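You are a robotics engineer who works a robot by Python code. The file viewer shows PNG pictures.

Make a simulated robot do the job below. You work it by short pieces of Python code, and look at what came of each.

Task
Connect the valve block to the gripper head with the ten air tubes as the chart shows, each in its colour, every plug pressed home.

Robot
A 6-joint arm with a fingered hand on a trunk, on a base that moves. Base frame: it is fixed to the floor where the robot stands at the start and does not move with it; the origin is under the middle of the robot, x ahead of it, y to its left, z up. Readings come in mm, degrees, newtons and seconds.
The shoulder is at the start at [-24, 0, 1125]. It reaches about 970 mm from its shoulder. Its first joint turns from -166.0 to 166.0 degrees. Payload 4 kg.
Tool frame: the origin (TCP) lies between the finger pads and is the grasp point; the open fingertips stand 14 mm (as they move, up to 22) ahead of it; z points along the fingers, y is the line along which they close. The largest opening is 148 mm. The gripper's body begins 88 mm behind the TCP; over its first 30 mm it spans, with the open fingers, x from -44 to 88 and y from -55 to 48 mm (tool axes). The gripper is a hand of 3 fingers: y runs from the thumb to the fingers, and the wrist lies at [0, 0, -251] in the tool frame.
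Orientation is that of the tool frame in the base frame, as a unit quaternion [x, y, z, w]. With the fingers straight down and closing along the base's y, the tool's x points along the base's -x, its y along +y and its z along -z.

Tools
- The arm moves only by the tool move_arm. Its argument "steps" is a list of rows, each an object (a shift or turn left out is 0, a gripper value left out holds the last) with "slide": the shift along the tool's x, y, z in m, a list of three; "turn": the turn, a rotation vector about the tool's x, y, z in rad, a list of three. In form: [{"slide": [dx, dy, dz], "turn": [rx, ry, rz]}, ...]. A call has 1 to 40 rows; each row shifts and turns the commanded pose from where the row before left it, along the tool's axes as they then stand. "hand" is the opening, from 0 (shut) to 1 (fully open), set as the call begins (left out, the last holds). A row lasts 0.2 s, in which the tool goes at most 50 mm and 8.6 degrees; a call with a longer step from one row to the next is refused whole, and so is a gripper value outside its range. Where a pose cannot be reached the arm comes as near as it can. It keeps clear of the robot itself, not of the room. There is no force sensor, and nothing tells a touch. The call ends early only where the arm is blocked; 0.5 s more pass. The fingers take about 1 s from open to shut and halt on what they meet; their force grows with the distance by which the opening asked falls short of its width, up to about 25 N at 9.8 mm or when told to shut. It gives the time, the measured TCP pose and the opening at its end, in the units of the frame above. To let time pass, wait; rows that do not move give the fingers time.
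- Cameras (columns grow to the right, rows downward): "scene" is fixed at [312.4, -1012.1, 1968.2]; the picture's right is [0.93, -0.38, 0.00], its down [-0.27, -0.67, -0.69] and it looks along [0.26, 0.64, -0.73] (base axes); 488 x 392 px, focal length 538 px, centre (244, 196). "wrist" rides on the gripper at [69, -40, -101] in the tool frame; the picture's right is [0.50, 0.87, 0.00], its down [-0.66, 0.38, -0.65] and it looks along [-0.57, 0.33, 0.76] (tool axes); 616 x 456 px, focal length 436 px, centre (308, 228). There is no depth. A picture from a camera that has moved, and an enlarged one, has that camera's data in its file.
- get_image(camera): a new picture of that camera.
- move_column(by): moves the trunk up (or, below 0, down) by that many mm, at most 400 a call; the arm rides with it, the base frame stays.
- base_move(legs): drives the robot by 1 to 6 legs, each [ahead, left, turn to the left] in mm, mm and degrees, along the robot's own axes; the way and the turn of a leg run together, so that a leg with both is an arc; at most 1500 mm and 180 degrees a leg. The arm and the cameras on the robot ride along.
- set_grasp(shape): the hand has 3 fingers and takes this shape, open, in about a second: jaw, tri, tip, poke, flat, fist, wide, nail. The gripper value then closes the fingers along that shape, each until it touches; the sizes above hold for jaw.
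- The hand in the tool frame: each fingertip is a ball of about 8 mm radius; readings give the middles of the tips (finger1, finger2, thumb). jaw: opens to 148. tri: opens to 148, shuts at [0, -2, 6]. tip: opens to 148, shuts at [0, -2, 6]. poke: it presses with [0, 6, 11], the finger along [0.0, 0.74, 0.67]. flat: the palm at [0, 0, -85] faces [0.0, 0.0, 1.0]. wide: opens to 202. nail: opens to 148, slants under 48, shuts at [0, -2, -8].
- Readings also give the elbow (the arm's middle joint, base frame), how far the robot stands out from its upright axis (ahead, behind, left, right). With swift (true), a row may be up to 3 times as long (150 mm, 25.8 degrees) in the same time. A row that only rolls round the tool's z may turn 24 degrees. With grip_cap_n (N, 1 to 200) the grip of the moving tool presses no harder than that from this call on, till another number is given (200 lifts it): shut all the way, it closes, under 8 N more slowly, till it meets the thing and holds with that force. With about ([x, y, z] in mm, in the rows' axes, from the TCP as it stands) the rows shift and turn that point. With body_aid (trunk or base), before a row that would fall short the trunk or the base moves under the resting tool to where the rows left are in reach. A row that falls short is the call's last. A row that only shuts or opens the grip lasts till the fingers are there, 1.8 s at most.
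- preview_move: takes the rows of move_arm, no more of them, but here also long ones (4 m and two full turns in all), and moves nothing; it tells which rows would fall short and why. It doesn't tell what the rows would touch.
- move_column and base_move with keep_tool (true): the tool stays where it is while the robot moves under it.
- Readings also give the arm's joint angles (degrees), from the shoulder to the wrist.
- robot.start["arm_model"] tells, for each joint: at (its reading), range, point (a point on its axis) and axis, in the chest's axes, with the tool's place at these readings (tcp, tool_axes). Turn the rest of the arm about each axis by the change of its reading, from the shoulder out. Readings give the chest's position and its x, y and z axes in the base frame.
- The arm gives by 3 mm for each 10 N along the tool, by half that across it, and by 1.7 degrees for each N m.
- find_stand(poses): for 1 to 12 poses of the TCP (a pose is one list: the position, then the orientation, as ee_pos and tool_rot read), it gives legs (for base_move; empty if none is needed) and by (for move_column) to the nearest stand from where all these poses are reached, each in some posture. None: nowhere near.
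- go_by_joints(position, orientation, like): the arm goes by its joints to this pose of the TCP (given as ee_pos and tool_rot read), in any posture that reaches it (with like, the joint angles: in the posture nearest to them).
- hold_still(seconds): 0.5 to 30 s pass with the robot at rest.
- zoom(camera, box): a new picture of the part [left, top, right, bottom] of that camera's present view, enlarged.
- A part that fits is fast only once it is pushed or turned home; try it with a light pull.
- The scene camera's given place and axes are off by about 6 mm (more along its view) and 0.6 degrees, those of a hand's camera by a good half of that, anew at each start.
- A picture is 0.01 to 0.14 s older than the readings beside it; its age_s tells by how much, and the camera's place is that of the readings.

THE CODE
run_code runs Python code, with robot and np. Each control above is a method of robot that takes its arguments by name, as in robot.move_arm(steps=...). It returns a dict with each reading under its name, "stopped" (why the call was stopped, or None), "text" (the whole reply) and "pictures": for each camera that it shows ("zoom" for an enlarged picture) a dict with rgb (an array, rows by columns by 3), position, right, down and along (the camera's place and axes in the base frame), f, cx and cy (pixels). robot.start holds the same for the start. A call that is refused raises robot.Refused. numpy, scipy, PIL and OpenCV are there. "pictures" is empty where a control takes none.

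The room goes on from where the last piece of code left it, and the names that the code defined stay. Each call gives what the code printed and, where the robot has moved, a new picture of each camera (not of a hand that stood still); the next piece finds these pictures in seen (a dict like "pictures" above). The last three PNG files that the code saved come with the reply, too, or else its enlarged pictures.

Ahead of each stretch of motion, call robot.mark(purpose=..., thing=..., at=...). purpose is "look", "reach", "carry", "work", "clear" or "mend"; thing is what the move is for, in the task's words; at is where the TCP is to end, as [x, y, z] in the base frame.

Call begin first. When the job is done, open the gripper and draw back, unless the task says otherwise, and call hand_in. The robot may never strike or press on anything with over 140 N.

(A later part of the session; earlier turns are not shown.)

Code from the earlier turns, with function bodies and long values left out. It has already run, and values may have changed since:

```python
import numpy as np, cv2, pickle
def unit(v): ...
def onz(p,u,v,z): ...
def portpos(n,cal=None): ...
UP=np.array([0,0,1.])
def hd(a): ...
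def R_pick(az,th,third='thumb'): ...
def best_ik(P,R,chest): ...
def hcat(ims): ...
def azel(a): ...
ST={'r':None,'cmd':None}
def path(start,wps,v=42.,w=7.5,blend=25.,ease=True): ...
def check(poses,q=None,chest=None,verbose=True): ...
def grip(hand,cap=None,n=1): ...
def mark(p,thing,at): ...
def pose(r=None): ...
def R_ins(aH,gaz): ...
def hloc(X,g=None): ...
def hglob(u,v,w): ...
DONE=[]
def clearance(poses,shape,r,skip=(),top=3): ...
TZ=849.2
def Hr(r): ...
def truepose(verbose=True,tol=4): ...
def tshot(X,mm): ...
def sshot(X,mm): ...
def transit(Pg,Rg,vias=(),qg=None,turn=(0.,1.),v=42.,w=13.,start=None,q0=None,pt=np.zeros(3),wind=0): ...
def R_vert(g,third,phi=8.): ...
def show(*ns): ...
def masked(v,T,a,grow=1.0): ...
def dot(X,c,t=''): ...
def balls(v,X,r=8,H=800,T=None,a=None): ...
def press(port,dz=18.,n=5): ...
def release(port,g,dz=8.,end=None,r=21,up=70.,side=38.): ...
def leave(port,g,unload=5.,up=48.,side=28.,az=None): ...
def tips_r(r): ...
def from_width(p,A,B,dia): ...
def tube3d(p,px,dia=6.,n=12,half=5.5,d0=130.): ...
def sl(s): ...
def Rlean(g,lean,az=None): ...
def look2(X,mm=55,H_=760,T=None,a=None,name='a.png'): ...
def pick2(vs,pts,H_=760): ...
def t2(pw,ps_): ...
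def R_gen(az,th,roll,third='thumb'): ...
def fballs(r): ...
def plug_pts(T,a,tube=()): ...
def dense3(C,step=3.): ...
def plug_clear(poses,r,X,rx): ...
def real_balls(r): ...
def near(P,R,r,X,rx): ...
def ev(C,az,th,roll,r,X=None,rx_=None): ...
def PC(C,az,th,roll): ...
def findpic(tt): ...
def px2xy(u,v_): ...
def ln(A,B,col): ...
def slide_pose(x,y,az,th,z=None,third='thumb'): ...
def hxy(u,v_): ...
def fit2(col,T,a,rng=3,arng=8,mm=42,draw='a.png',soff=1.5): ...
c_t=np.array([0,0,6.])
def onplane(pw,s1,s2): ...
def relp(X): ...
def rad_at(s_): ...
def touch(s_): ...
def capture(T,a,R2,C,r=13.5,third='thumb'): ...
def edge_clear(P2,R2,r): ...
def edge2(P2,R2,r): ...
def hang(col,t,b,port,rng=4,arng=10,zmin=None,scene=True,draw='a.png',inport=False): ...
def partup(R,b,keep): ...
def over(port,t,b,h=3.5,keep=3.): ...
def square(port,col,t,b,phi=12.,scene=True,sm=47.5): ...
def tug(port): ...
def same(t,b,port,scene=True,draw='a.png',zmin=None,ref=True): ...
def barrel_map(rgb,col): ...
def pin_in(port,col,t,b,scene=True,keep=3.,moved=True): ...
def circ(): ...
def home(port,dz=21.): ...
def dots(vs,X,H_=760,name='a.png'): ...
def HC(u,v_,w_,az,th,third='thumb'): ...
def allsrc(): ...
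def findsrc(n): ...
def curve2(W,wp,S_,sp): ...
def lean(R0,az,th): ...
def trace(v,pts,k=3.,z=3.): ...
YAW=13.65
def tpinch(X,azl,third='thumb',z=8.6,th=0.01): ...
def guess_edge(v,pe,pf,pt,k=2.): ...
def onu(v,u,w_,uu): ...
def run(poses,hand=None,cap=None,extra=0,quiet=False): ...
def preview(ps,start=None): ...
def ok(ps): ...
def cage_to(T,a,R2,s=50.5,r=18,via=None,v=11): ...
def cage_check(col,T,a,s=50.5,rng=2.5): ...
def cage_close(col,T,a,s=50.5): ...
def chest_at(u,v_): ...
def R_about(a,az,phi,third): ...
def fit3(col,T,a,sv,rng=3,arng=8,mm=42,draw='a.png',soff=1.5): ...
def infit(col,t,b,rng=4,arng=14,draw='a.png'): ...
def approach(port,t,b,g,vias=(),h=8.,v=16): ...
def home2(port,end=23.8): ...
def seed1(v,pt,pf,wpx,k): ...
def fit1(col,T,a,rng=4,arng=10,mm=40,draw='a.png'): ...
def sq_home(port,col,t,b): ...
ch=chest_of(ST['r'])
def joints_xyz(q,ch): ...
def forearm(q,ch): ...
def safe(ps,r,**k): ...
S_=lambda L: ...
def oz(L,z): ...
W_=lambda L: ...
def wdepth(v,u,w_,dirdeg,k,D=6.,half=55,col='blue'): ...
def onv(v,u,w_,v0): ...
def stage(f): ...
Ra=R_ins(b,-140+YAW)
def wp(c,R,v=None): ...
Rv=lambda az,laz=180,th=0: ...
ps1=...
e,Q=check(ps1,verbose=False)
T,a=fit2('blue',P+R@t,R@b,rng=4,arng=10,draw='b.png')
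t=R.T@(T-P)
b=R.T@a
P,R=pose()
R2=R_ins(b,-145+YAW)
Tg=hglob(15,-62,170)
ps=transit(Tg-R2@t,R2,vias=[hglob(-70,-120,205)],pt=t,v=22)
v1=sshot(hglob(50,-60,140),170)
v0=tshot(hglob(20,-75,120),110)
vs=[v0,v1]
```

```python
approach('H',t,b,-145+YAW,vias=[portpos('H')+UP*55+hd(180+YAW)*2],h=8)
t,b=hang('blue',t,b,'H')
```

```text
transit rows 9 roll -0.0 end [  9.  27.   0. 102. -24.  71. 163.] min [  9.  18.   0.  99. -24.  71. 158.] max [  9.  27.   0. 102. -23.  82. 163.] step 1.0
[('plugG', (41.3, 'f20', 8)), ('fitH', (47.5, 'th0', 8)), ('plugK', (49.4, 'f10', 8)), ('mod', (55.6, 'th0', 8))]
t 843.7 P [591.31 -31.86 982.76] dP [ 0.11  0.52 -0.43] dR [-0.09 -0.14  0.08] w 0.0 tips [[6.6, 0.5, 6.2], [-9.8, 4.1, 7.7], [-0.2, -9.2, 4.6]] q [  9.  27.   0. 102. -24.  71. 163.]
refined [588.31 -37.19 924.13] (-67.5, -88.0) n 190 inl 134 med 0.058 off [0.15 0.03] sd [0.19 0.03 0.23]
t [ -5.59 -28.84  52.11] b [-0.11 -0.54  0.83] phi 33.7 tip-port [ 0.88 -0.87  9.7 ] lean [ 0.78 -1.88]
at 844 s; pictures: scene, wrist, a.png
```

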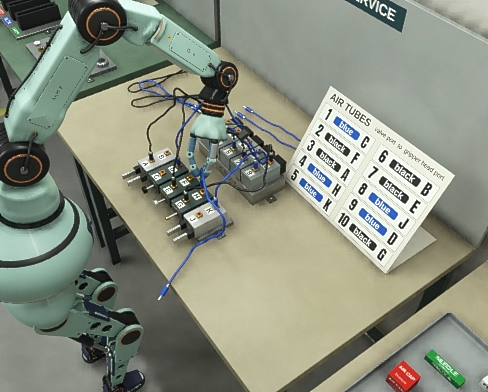

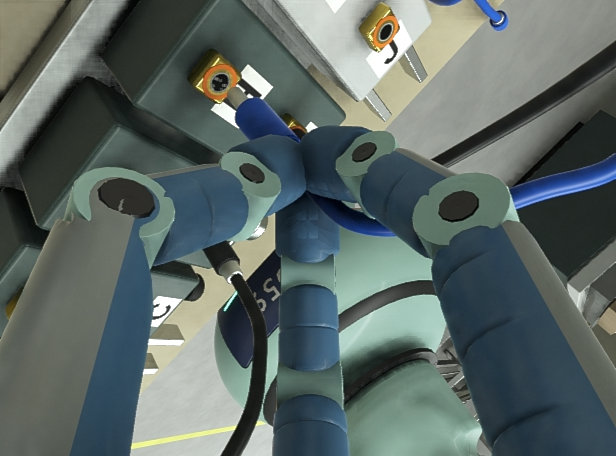

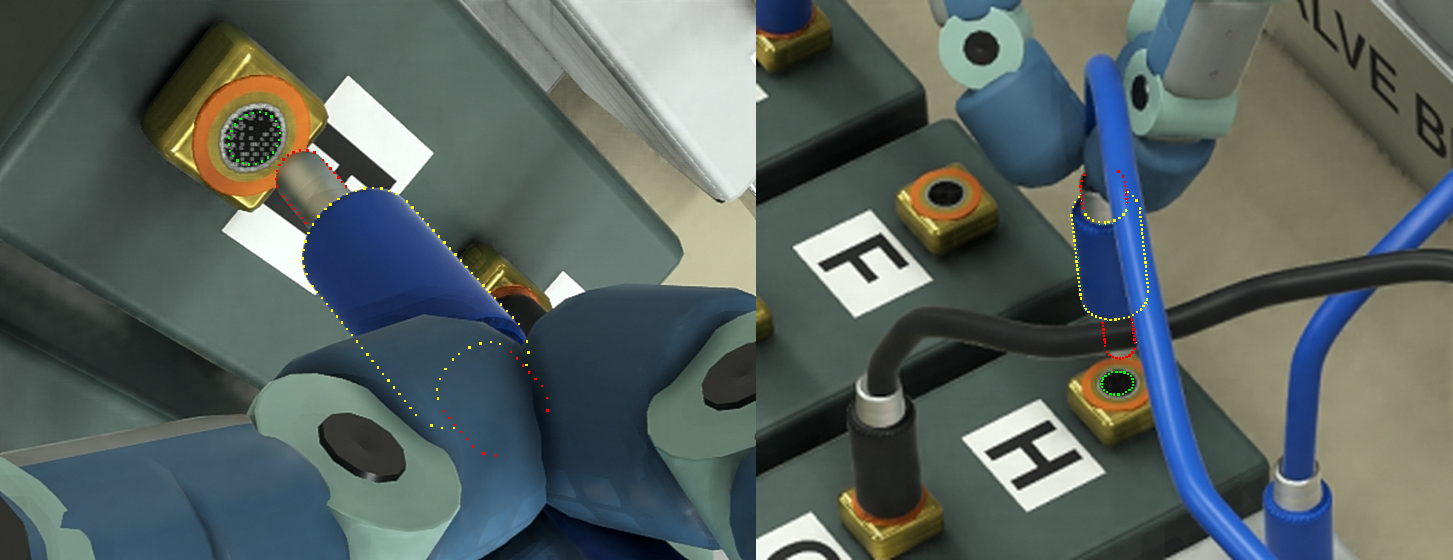

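```python
t,b=pin_in('H','blue',t,b,moved=False)
```

```text
refined [587.79 -36.14 909.46] (-1.3, -87.9) n 156 inl 131 med 0.037 off [0.07 0.03] sd [0.19 0.03 0.22]
t [ -6.11 -29.06  50.65] b [-0.12 -0.58  0.81] phi 36.1 tip-port [ 0.36  0.17 -4.97] lean [ 2.12 -0.05]
at 845 s; pictures: scene, wrist, a.png
```

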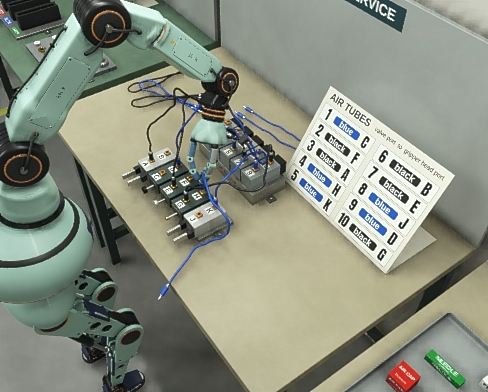

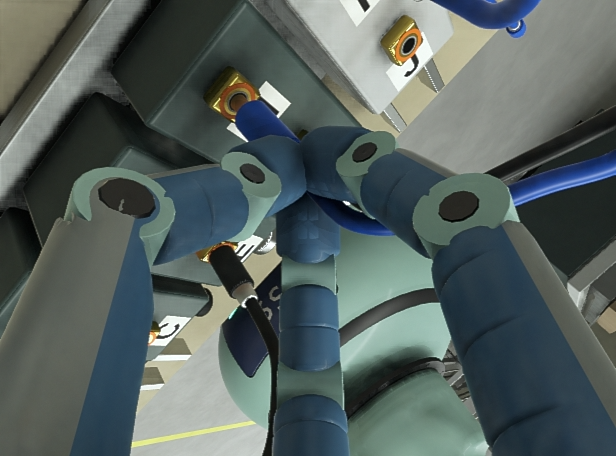

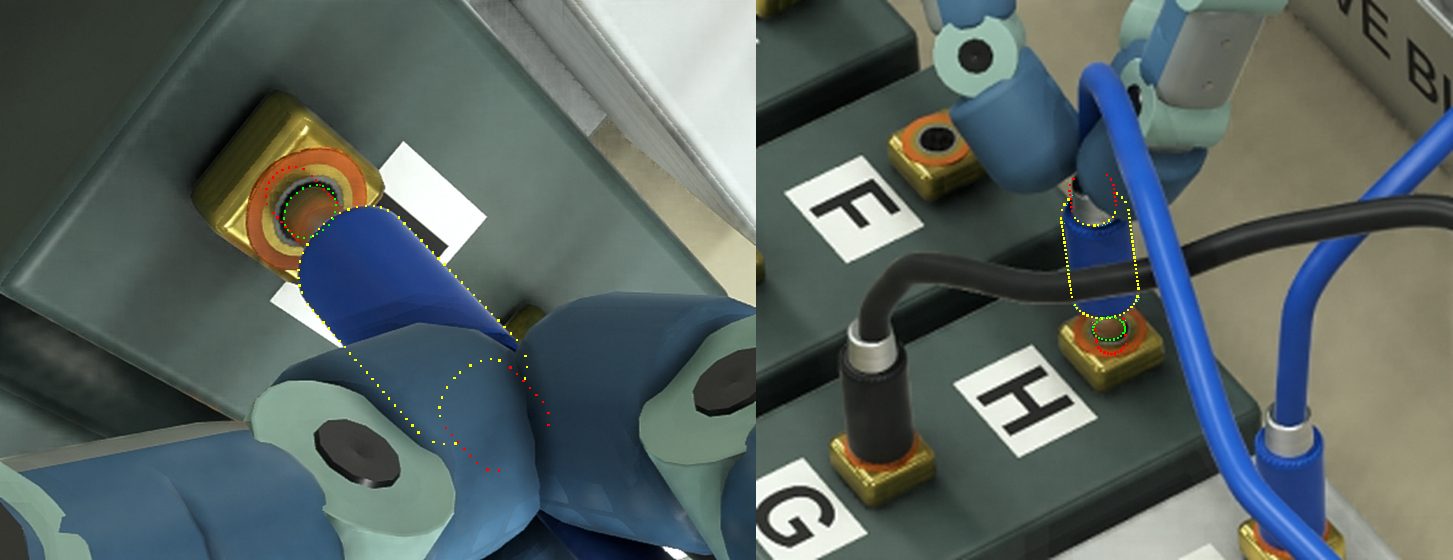

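```python
t,b=square('H','blue',t,b,phi=12); print(circ()-portpos('H'))
```

```text
refined [587.25 -35.68 906.18] (93.4, -86.7) n 106 inl 81 med 0.042 off [-0.19 -0.13] sd [0.18 0.1  0.33]
t [ -3.71 -12.17  58.05] b [-0.09 -0.23  0.97] phi 14.6 tip-port [-0.18  0.64 -8.25] lean [-0.19  3.26]
[-0.72  0.81 44.86]
at 847 s; pictures: scene, wrist, a.png
```

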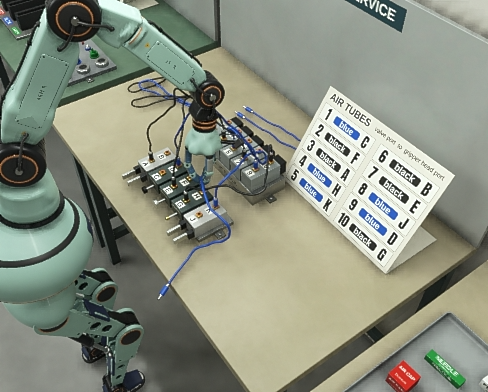

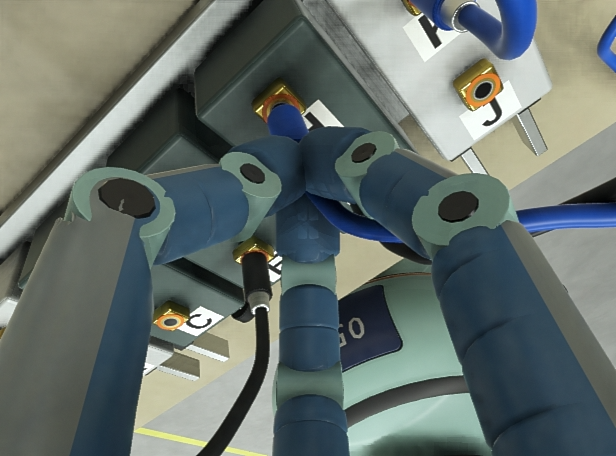

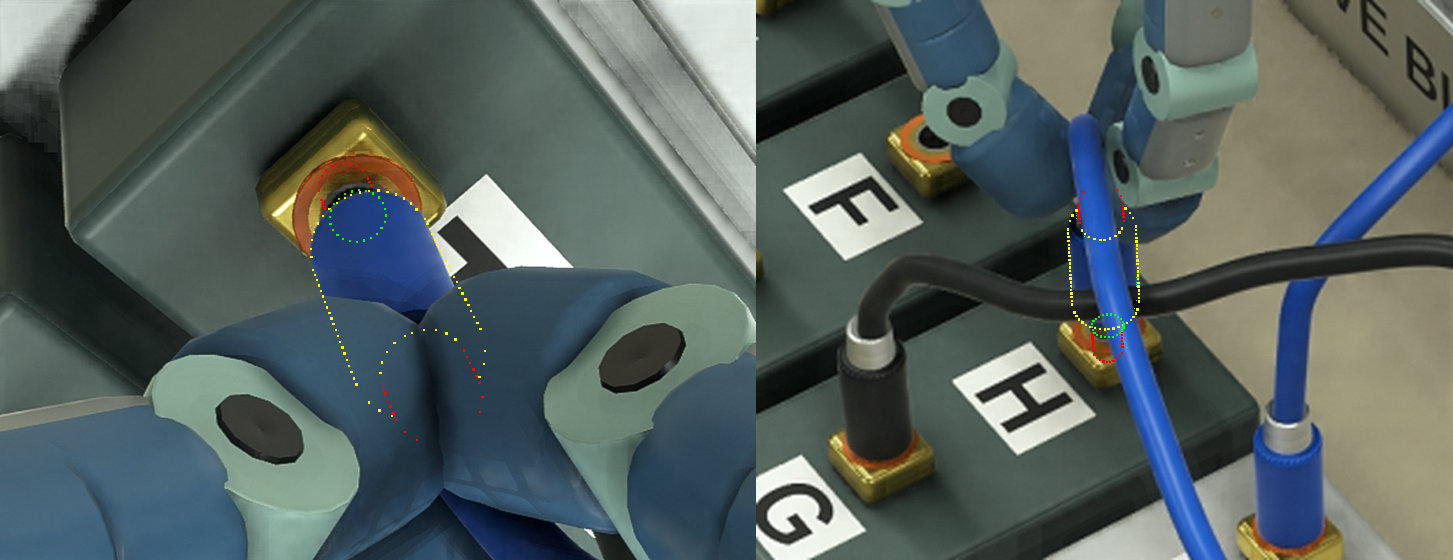

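```python
home2('H'); tug('H')
```

```text
top [-0.72  0.81 44.86]
STOPPED stopped in row 5: the arm was blocked; the commanded pose is now the measured one time: 848.2
ee_pos: [590.7, -35.6, 960.6]
tool_rot: [0.88, -0.464, -0.028, 0.1]
grip_width: 0.0
shape: jaw
fingertips: [[6.6, 0.5, 6.2], [-7.8, 4.3, 8.3], [-0.2, -9.2, 4.6]]
joint angles: [18.1, 19.5, 0.0, 113.7, -9.6, 47.6, 147.6]
elbow: [377.9, 32.9, 1445.4]
joints allow a turn about the tool's z of: [20.0, -320.0]
trunk travel left (down, up): [-277.0, 39.0]
robot x, y, heading: [195.9, 42.8, 12.9]
stands out: [469.0, 276.0, 350.0, 260.0]
chest position: [147.0, 31.1, 1132.0]
chest axes: [[0.9657, 0.2253, -0.1293], [-0.2272, 0.9738, -0.0001], [0.1259, 0.0295, 0.9916]]
stopped in row 5: the arm was blocked; the commanded pose is now the measured one
[ 0.97  1.66 37.83]
t 849.2 P [588.88 -36.99 960.03] dP [-0.06 -1.74 -3.25] dR [-0.02  0.04  0.  ] w 0.0 tips [[6.7, -1.3, 7.1], [-7.8, 4.3, 8.3], [-0.2, -9.2, 4.6]] q [ 18.  19.   0. 114. -10.  48. 148.]
t 850.4 P [590.02 -34.48 959.03] dP [1.08 0.78 0.07] dR [-0.08  0.12  0.05] w 0.0 tips [[6.9, -0.1, 6.6], [-7.8, 4.3, 8.3], [-0.1, -7.7, 5.7]] q [ 18.  20.   0. 114. -10.  48. 148.]
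at 850 s; pictures: scene, wrist, b.png
```

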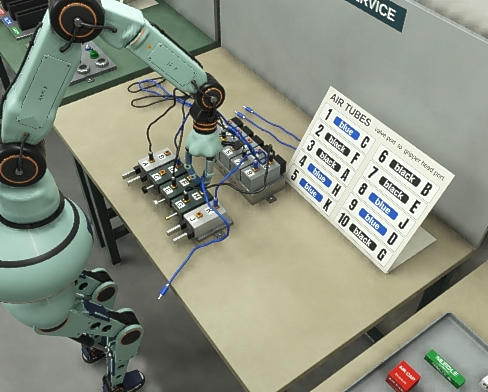

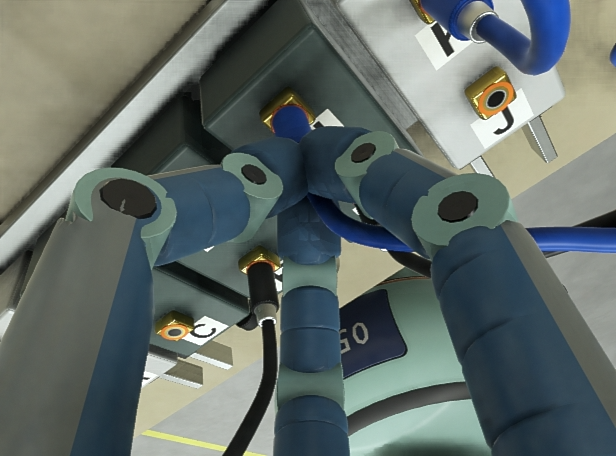

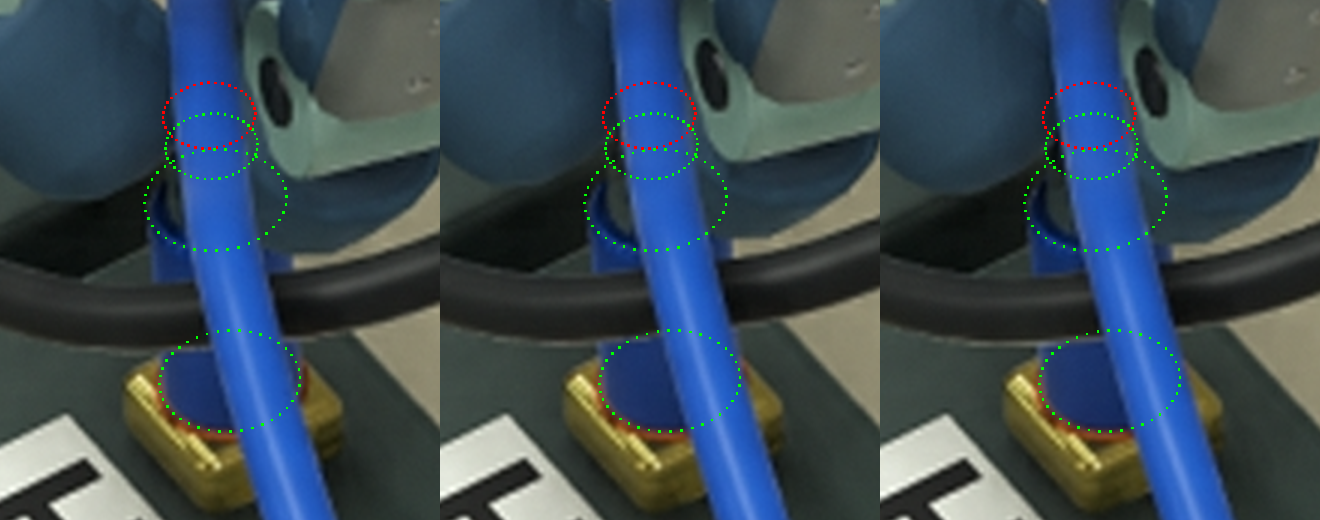

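```python
DONE.append('H'); ST['cmd']=pose()
ps=leave('H',0,unload=0,up=62,side=22,az=20+YAW); safe(ps[2:],21,skip=('H',)); ok(ps)
mark('clear','blue tube 4-H',ps[-1][0]); run([ST['cmd']]+ps[1:],hand=Hr(21),cap=200,extra=0)
truepose(); v1=sshot(hglob(-130,-190,20),210); v0=tshot(hglob(-130,-190,20),250); vs=[v0,v1]; hcat([balls(v_,[],H=760) for v_ in vs]).save('a.png')
```

```text
[('plugG', (30.6, 'f20', 0)), ('plugK', (32.1, 'f10', 0)), ('fitH', (39.8, 'th0', 0)), ('mod', (44.6, 'th0', 0))]
t 852.5 P [ 608.06  -23.28 1020.31] dP [-0.27 -0.99 -0.72] dR [0.06 0.04 0.  ] w 25.9 tips [[18.7, 10.8, 5.9], [-17.9, 10.9, 6.0], [-0.9, -21.2, 5.9]] q [ 17.  16.   0. 107.  -8.  58. 147.]
ports ['J', 'C'] shift [ 0.12  0.33 -0.59] rot [-0.01 -0.03 -0.03] res 0.07
at 853 s; pictures: scene, wrist, a.png
```

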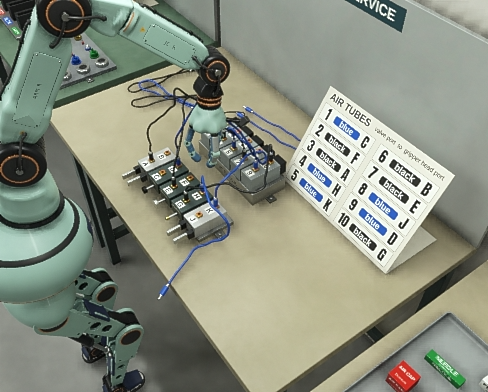

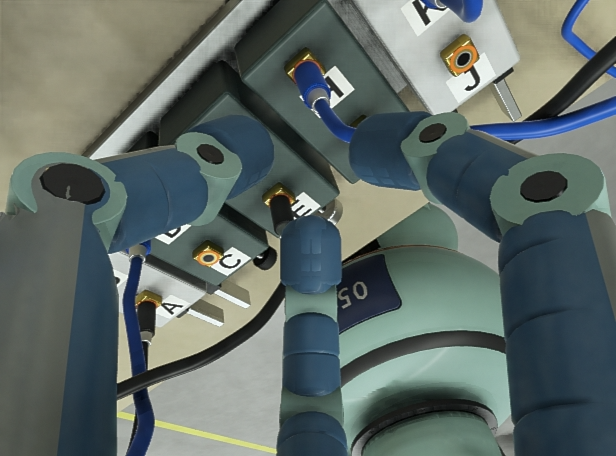

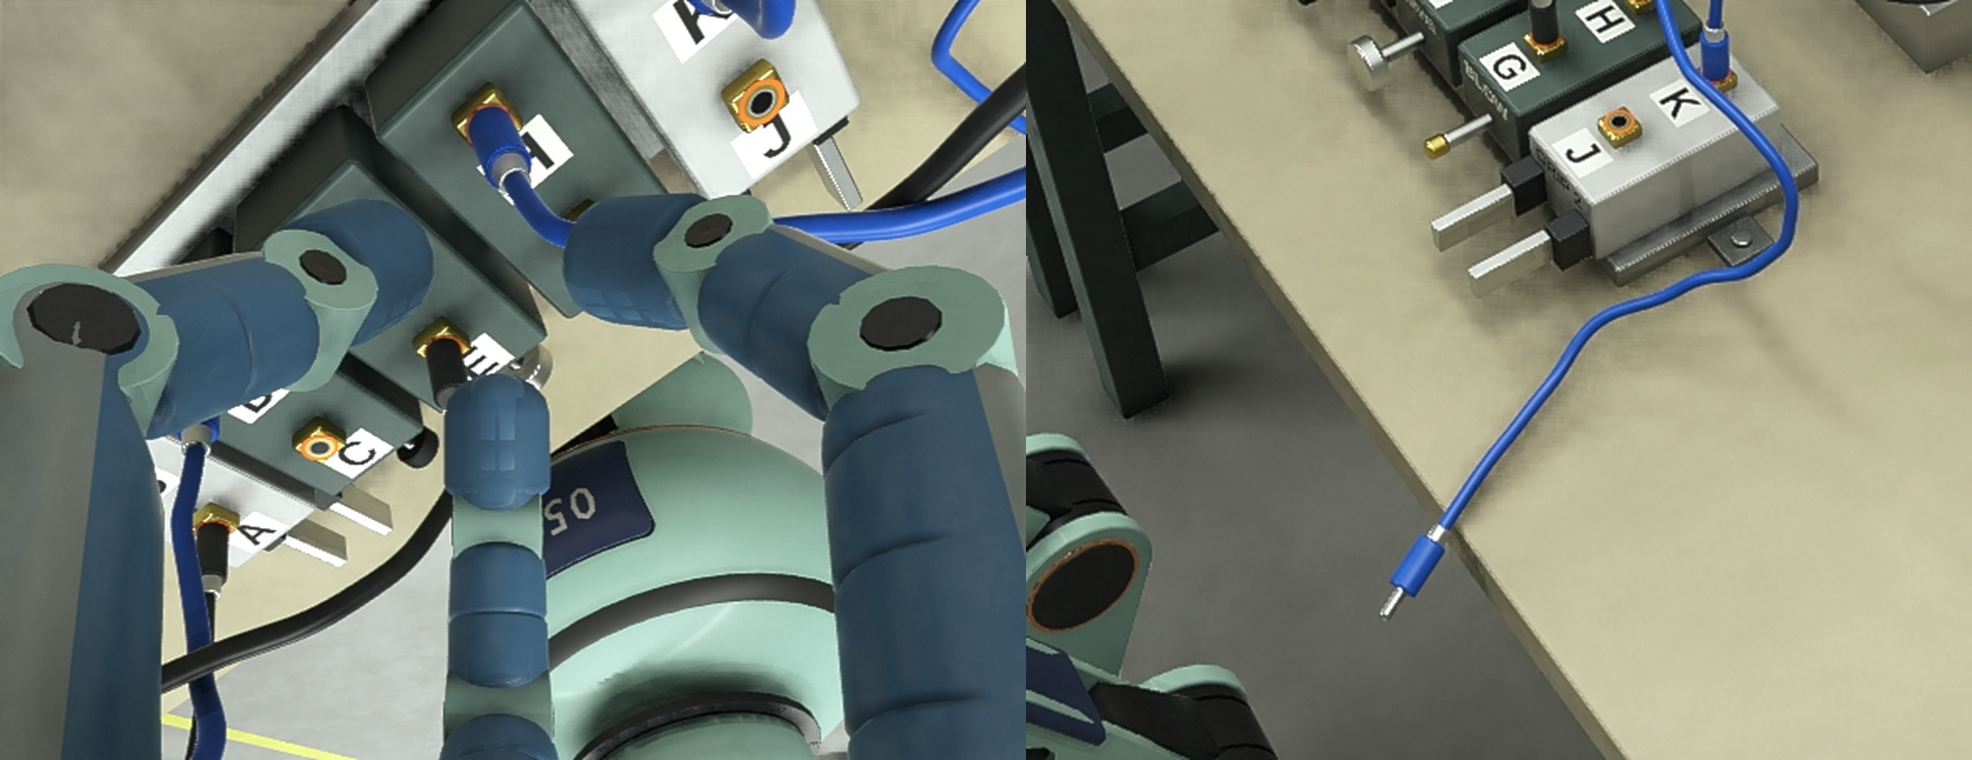

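```python
k0=vs[0]['rgb'].shape[0]/760; k1=vs[1]['rgb'].shape[0]/760
print(oz([(1449,515)],3))
for z in (25,40,55,70): print(z,oz([(1500,445),(1545,390),(1590,325)],z).tolist())
A=curve2(vs[0],W_([(970,5),(945,45),(950,75),(985,100),(1020,122)]),vs[1],S_([(1788,245),(1750,268),(1700,280),(1650,303),(1595,322),(1545,390),(1500,445),(1449,515)]))
for zf in (-5,-2,1):
    F=onz(vs[1],*S_([(1440,530)])[0],TZ+zf)
    for zt in (-15,-22,-30): Tt=onz(vs[1],*S_([(1386,615)])[0],TZ+zt); print(zf,zt,np.linalg.norm(Tt-F).round(),np.array(azel(Tt-F))-[YAW,0])
```

```text
[[-179. -228.    3.]]
25 [[-149.0, -223.0, 25.0], [-118.0, -210.0, 25.0], [-83.0, -191.0, 25.0]]
40 [[-153.0, -233.0, 40.0], [-123.0, -220.0, 40.0], [-89.0, -201.0, 40.0]]
55 [[-158.0, -243.0, 55.0], [-128.0, -230.0, 55.0], [-94.0, -212.0, 55.0]]
70 [[-162.0, -253.0, 70.0], [-132.0, -240.0, 70.0], [-99.0, -222.0, 70.0]]
(582.0, 3.0) [[-69.0, -202.0, 36.0]] 0.1
(567.0, 27.0) [[-83.0, -194.0, 30.0]] 0.0
(570.0, 45.0) [[-112.0, -200.0, 12.0]] 0.0
(591.0, 60.0) [[-137.0, -210.0, 10.0]] 0.0
(612.0, 73.2) [[-163.0, -222.0, 8.0]] 0.0
-5 -15 43.0 [-154.95     nan]
-5 -22 42.0 [-159.75     nan]
-5 -30 43.0 [-166.35     nan]
-2 -15 42.0 [-156.95     nan]
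-2 -22 42.0 [-162.15     nan]
-2 -30 44.0 [-169.25     nan]
1 -15 42.0 [-159.15     nan]
1 -22 43.0 [-164.75     nan]
1 -30 45.0 [-172.25     nan]
at 853 s; pictures: none, as the robot has not moved
```

```python
Pg,Rg=tpinch(hglob(-122,-208,0),290+YAW,'f1',z=55)
P,R=pose(); ST['cmd']=(P,R)
ps=transit(Pg,Rg,vias=[hglob(10,-80,205),hglob(-70,-160,200),hglob(-120,-205,120)],pt=c_t,v=32,w=8); safe(ps,22); ok(ps)
mark('reach','blue tube 4-H',Pg); run(ps,hand=Hr(22),extra=1)
vs=look2(hglob(-135,-212,10),90); print(hloc(circ()))
```

```text
transit rows 14 roll -29.0 end [ 53.  21.   0. 127.  13.  28.  65.] min [ 17.   5.   0. 107.  -8.  28.  65.] max [ 53.  21.   0. 127.  13.  59. 147.] step 8.0
[('bar', (33.4, 'th0', 13)), ('carrier', (35.4, 'th0', 13)), ('mod', (39.1, 'th1', 13)), ('table', (45.5, 'th0', 13))]
t 855.7 P [ 474.91 -208.97  911.  ] dP [-0.89 -0.51  0.8 ] dR [ 0.01 -0.14 -0.16] w 27.6 tips [[18.3, 11.5, 6.6], [-19.1, 11.2, 5.2], [0.0, -22.4, 6.2]] q [ 53.  21.   0. 127.  13.  28.  65.]
[-124.19 -204.92   55.79]
at 856 s; pictures: scene, wrist, a.png
```

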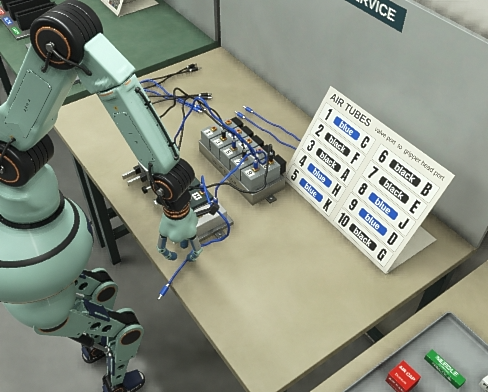

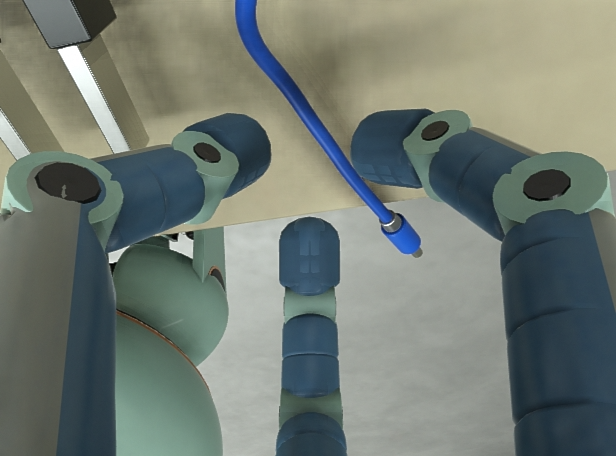

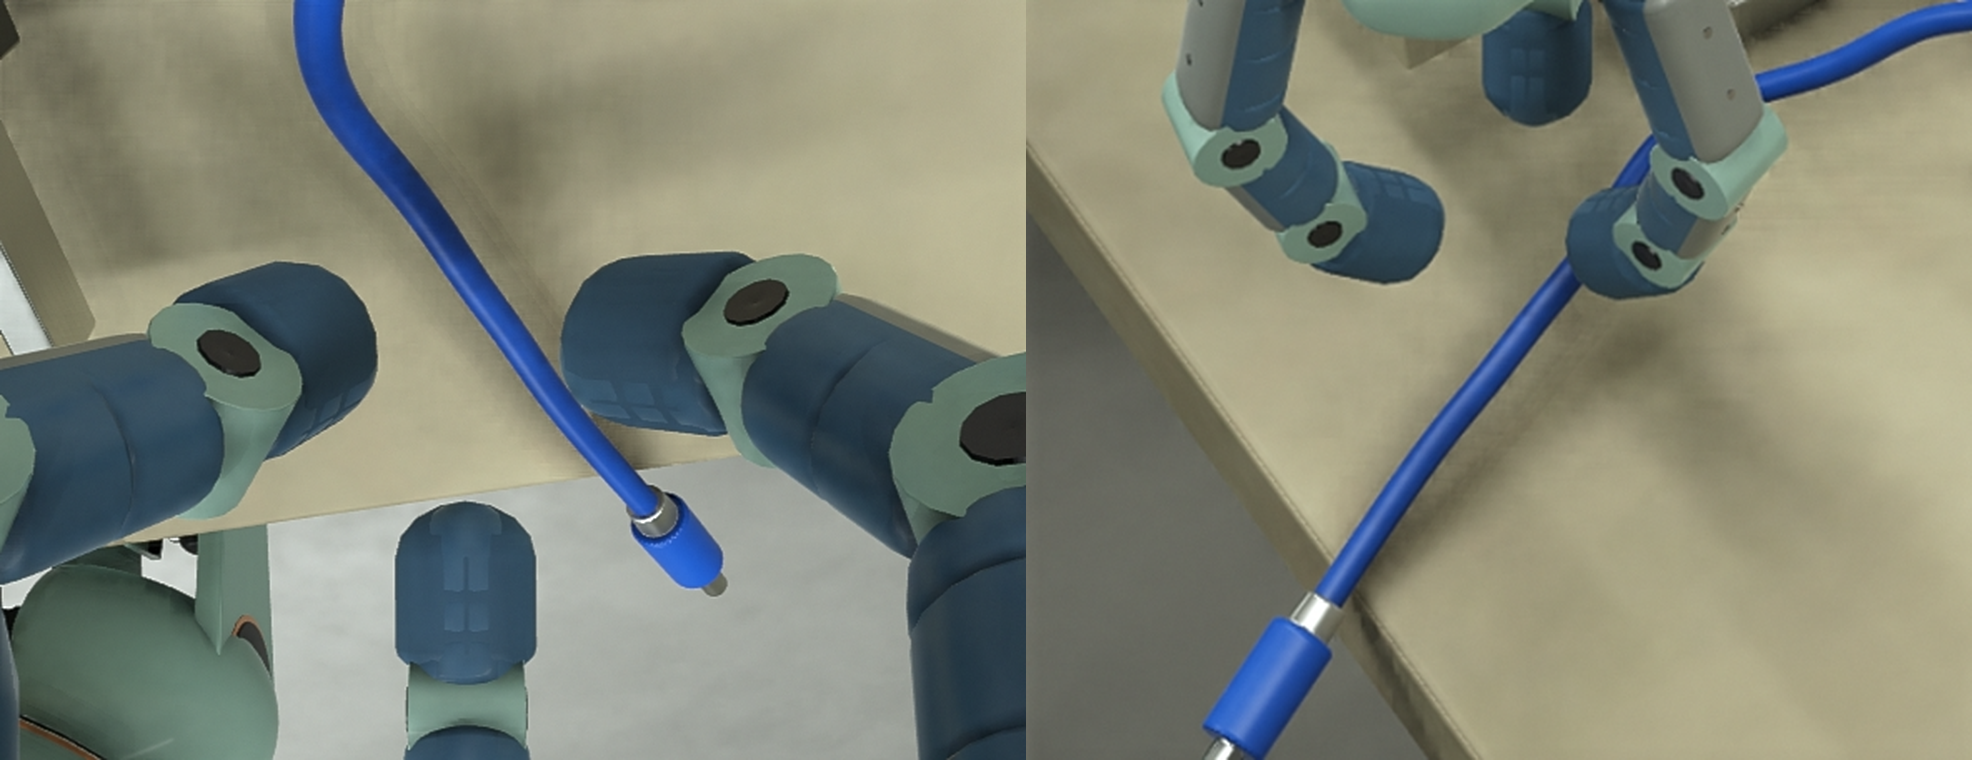

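```python
k0=vs[0]['rgb'].shape[0]/760; k1=vs[1]['rgb'].shape[0]/760
A=curve2(vs[0],W_([(648,505),(600,455),(550,395),(500,325),(450,255),(400,185),(350,125),(322,65),(318,10)]),vs[1],S_([(1322,600),(1375,525),(1440,435),(1505,350),(1570,268),(1625,180),(1655,140),(1700,108),(1765,85),(1850,58),(1920,22)]))
F,Tq=pick2(vs,[((648,505),(1322,598)),((700,570),(1235,742))]); print(hloc(F),azel(Tq-F))
```

```text
(388.8, 303.0) [[-181.0, -232.0, 10.0]] 0.0
(360.0, 273.0) [[-171.0, -224.0, 5.0]] 0.0
(330.0, 237.0) [[-154.0, -216.0, 6.0]] 0.0
(300.0, 195.0) [[-134.0, -210.0, 12.0]] 0.0
(270.0, 153.0) [[-119.0, -204.0, 15.0]] 0.0
(240.0, 111.0) [[-102.0, -200.0, 27.0]] 0.0
(210.0, 75.0) [[-92.0, -196.0, 28.0]] 0.0
(193.2, 39.0) [[-84.0, -194.0, 30.0]] 0.0
(190.79999999999998, 6.0) [[-77.0, -196.0, 34.0]] 0.1
[ 422.19 -249.8   854.36] [0.39 0.39]
[ 398.75 -267.81  846.77] [0.69 0.69]
[-184.97 -232.46    5.16] (-142.5, nan)
at 856 s; pictures: none, as the robot has not moved
```

```python
X=hglob(-120,-204.7,0); R2=lean(R_pick(289+YAW,0.01,'f1'),19+YAW,10); C=X+UP*13.5-hd(289+YAW)*4; Pg=C-R2@c_t
P,R=pose(); ST['cmd']=(P,R)
ps=transit(Pg,R2,vias=[C+UP*20],pt=c_t,v=12,w=4); safe(ps,21); ok(ps)
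run(ps,hand=Hr(21),extra=0); grip(0,3.5,n=1)
vs=look2(circ(),70); print(hloc(circ()))
```

```text
transit rows 6 roll 1.0 end [ 58.  27.   0. 130.  45.  23.  30.] min [ 53.  21.   0. 127.  13.  23.  30.] max [ 58.  27.   0. 130.  45.  28.  65.] step 8.0
[('table', (0.5, 'f20', 5)), ('bar', (16.8, 'th1', 5)), ('carrier', (19.5, 'th1', 5)), ('mod', (28.9, 'th2', 5))]
t 857.4 P [ 476.87 -205.24  867.05] dP [ 1.14 -0.56 -1.56] dR [-0.06  0.14  0.03] w 25.8 tips [[17.9, 10.0, 6.0], [-18.4, 10.3, 6.3], [-0.4, -20.9, 6.0]] q [ 58.  27.   0. 130.  44.  23.  31.]
t 858.7 P [ 476.13 -207.24  867.61] dP [ 0.4  -2.55 -1.  ] dR [-0.12  0.38 -0.06] w 1.7 tips [[10.3, 6.8, 7.3], [-11.7, 6.9, 7.8], [-0.1, -11.1, 7.1]] q [ 58.  27.   0. 130.  44.  23.  31.]
[-122.51 -203.82   10.9 ]
at 859 s; pictures: scene, wrist, a.png
```

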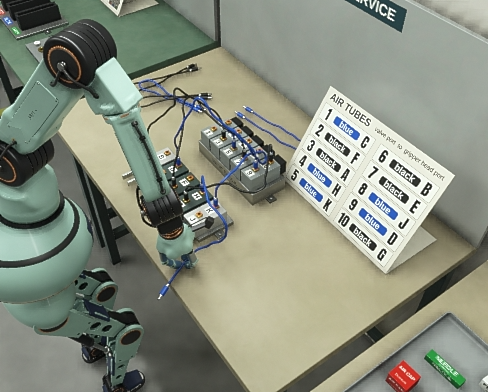

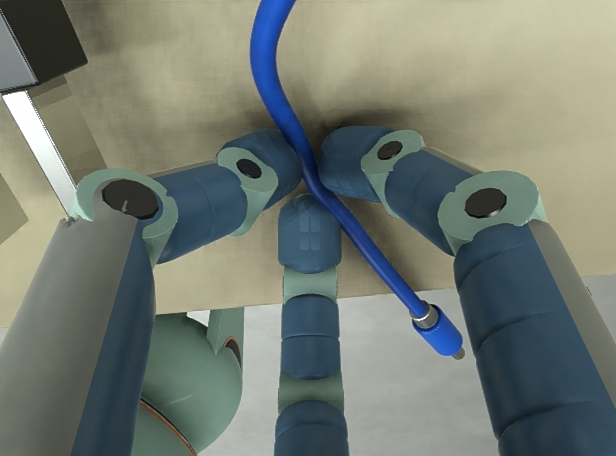

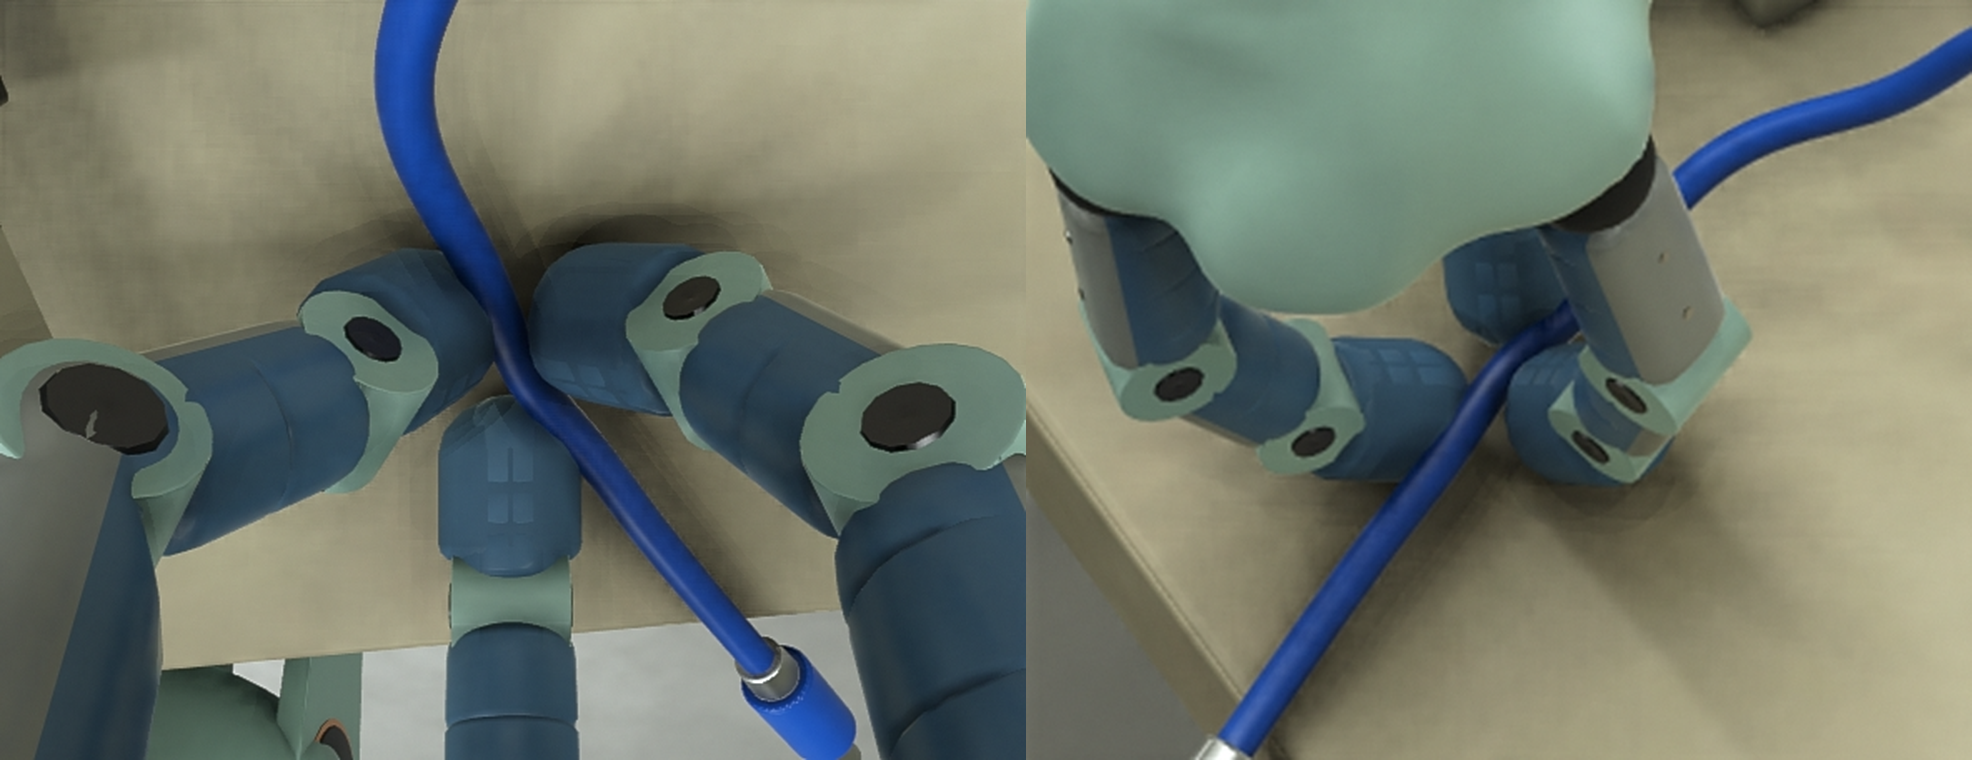

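```python
R3=R_pick(283+YAW,0.01,'f1'); C=hglob(-176,-222,12)
ps=transit(C-R3@c_t,R3,vias=[hglob(-150,-212,14)],pt=c_t,v=14,w=4); safe(ps,11); ok(ps)
mark('carry','blue tube 4-H',ps[-1][0]); run(ps,extra=0)
Pc,Rc=ST['cmd']; mark('clear','blue tube 4-H',Pc+UP*40); grip(Hr(23),200)
vs=look2(hglob(-200,-228,0),100); print(hloc(circ()))
```

```text
transit rows 7 roll 6.0 end [ 61.  27.   0. 130.  19.  20.  58.] min [ 58.  27.   0. 130.  19.  20.  31.] max [ 61.  27.   0. 130.  44.  23.  58.] step 5.0
[('table', (2.2, 'f20', 0)), ('bar', (23.4, 'th1', 0)), ('carrier', (28.9, 'th1', 0)), ('mod', (37.6, 'th2', 0))]
t 860.7 P [ 428.19 -237.69  866.12] dP [-0.24 -0.17 -1.08] dR [-0.   -0.27  0.46] w 0.1 tips [[10.3, 6.8, 7.3], [-10.9, 5.6, 7.7], [0.0, -10.9, 7.9]] q [ 61.  27.   0. 130.  20.  20.  57.]
t 861.8 P [ 429.24 -236.98  865.37] dP [ 0.81  0.53 -1.83] dR [ 0.07 -0.24  0.33] w 30.4 tips [[19.1, 10.8, 6.0], [-19.9, 11.5, 5.4], [0.1, -23.6, 6.0]] q [ 61.  27.   0. 130.  20.  20.  57.]
[-174.91 -220.91   10.36]
at 862 s; pictures: scene, wrist, a.png
```

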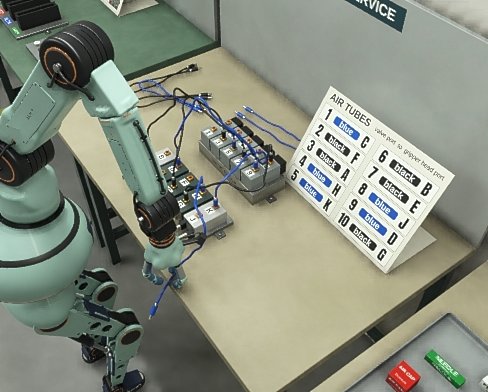

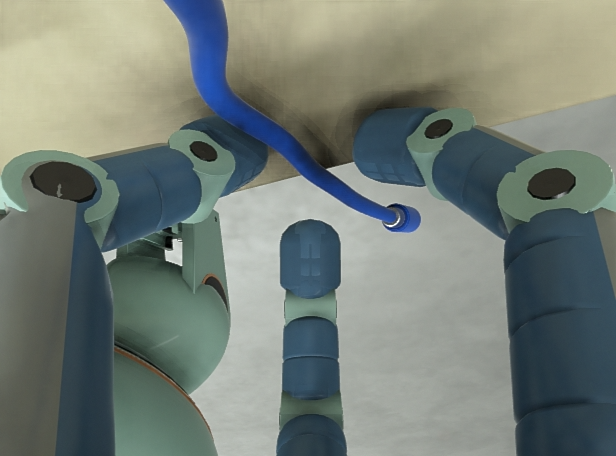

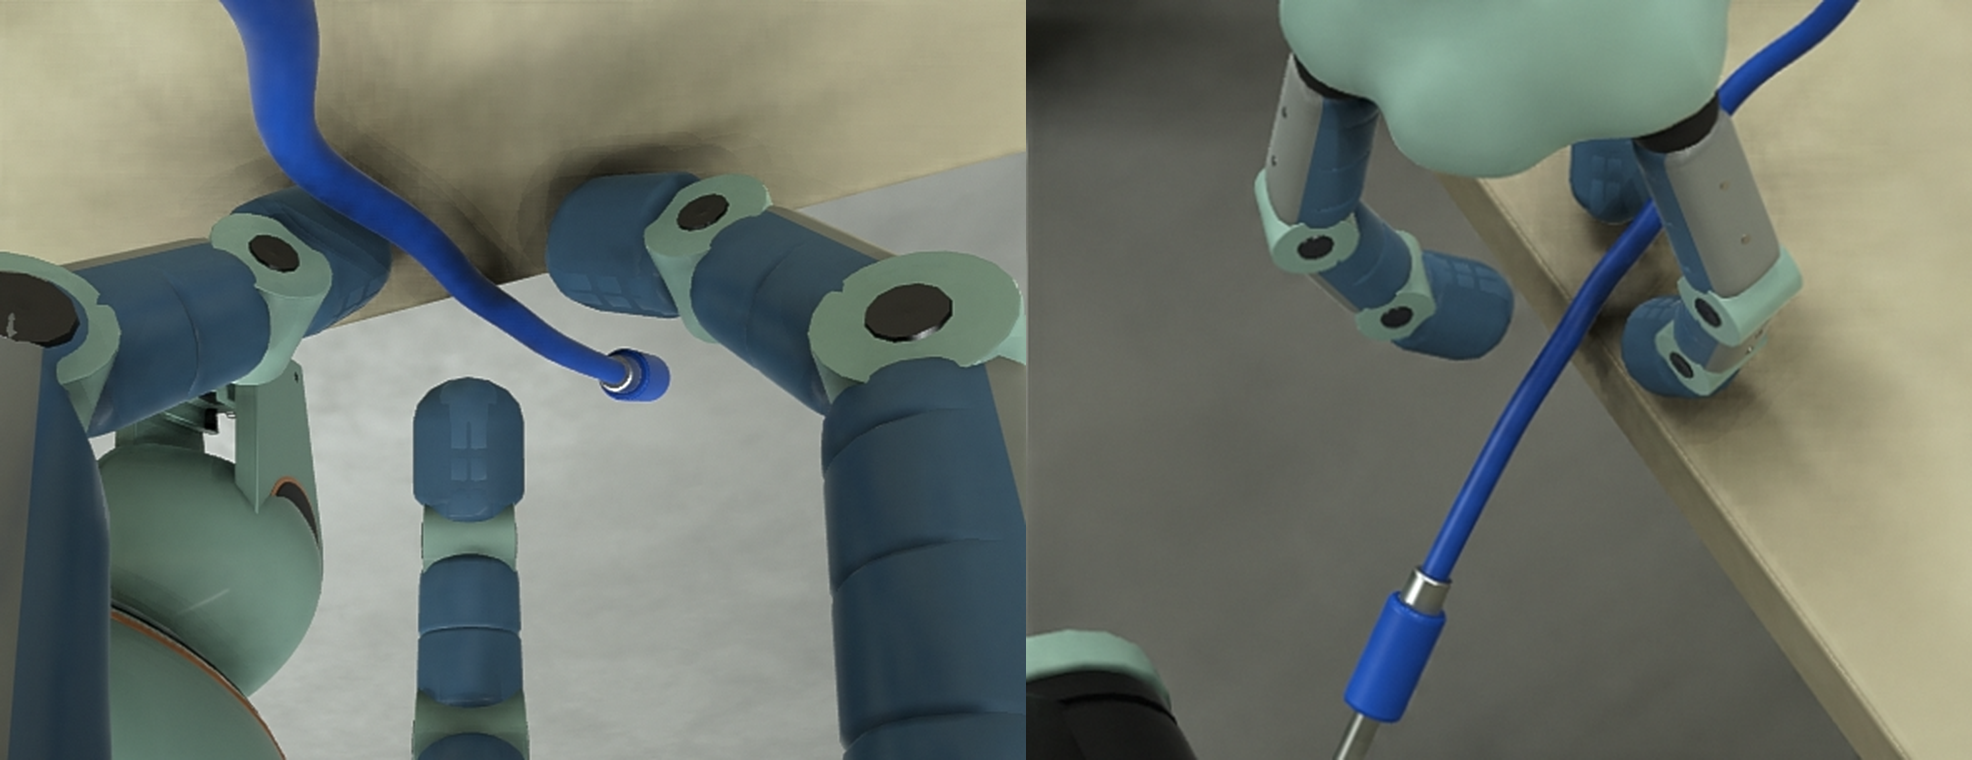

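```python
F,Tq=pick2(vs,[((618,373),(1434,575)),((648,377),(1372,708))]); a=unit(Tq-F); T=F+a*45; print(azel(a))
T,a=fit2('blue',T,a,rng=3,arng=10)
for az in (190,200,210):
  for phi in (33,):
    R2=R_about(a,az+YAW,phi,'f1'); C=T-a*49.5; print(az,edge2(C-R2@c_t,R2,18),hloc(C-R2@c_t-R2[:,2]*251).round(),best_ik(C-R2@c_t,R2,ch) if 0 else '')
```

```text
[ 383.47 -270.84  820.77] [0.19 0.19]
[ 364.26 -283.47  800.01] [0.18 0.18]
(-146.7, -42.1)
refined [ 355.33 -289.79  790.91] (-144.8, -40.6) n 280 inl 206 med 0.067 off [-0.18  0.26] sd [0.35 0.11 0.41]
tip H [-259.4 -255.5  -58.3] (-144.8, -40.6) s50 [-224.1 -241.6  -25.7]
f1: s 111.3 lat 21.2 up -5.2 z 10.2 | f2: s 100.2 lat -14.7 up 5.0 z 10.7 | th: s 130.3 lat -9.2 up -21.4 z 10.2 r [21.9 23.  23.6] tz [6.  5.4 6. ]
190 [56.2 10. ] [-169. -174.  216.] 
200 [55.2 18.7] [-159. -209.  220.] 
210 [53.5 26.7] [-143. -243.  218.]
at 862 s; pictures: a.png
```

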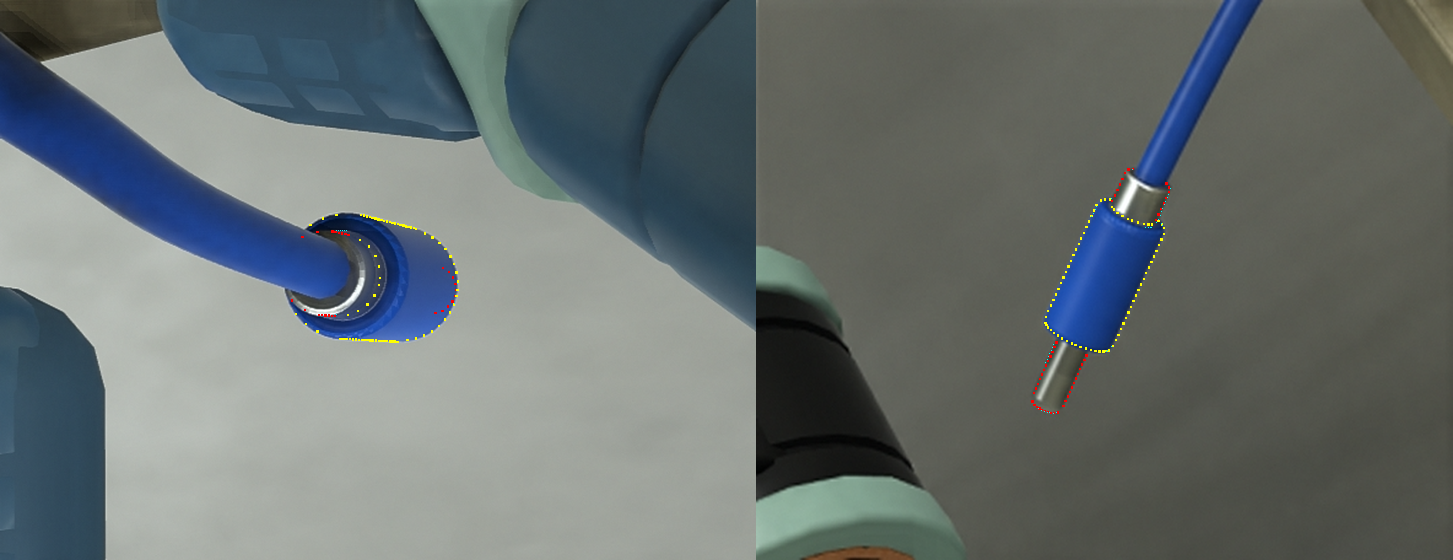

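```python
R2=R_about(a,197+YAW,33,'f1'); C=T-a*49.5
tube=[T-a*70+UP*-1,hglob(-178,-223,5),hglob(-162,-214,19),hglob(-145,-207,35),hglob(-120,-200,52)]; Xp_,rx=plug_pts(T,a,tube)
P,R=pose(); ST['cmd']=(P,R); c0=hloc(P+R@c_t); Ch=C-R2[:,2]*34-hd(17+YAW)*6
ps=transit(Ch-R2@c_t,R2,vias=[hglob(*(c0+[-3,2,12])),hglob(*(c0+[-22,-6,30]))],pt=c_t,v=14,w=11,turn=(.22,1.)); print([near(p[0],p[1],27,Xp_,rx)[:2] for p in ps]); safe(ps,27); ok(ps)
print(clearance([(C-R2@c_t,R2)],'jaw',18))
```

```text
roll 87.0 fails 30.8 [ 56.  23.   0. 130. -37.  18.  57.] [ 62.  28.   0. 133.  20.  22. 172.]
transit rows 41 roll -273.0 end [  56.   28.    0.  133.  -37.   18. -157.] min [  56.   23.    0.  130.  -37.   18. -157.] max [ 62.  28.   0. 133.  20.  22.  57.] step 9.0
[(1.1, 'th2'), (1.1, 'th2'), (1.0, 'th2'), (0.8, 'th1'), (0.6, 'th1'), (0.4, 'th1'), (0.1, 'th1'), (-0.4, 'th1'), (-0.8, 'th1'), (-0.5, 'th0'), (0.8, 'th0'), (3.2, 'th0'), (6.6, 'th0'), (10.7, 'th0'), (15.4, 'th0'), (18.2, 'f10'), (15.8, 'f10'), (13.0, 'f10'), (10.1, 'f10'), (7.6, 'f10'), (6.0, 'f11'), (6.4, 'f11'), (8.8, 'f11'), (12.2, 'f10'), (16.3, 'f10'), (20.5, 'f10'), (21.5, 'f20'), (16.9, 'f20'), (12.1, 'f20'), (7.2, 'f20'), (2.7, 'f20'), (-0.7, 'f20'), (-1.3, 'f21'), (1.1, 'f20'), (4.8, 'f20'), (8.4, 'f20'), (11.2, 'f20'), (13.4, 'f20'), (14.8, 'f20'), (15.7, 'f20'), (15.9, 'f20')]
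[('table', (0.8, 'f10', 0)), ('bar', (34.2, 'th2', 0)), ('carrier', (56.2, 'th2', 0)), ('mod', (69.9, 'th2', 0))]
[('table', (-0.6, 'th1', 0)), ('bar', (72.7, 'palm', 0)), ('carrier', (96.0, 'palm', 0))]
at 862 s; pictures: scene, wrist
```

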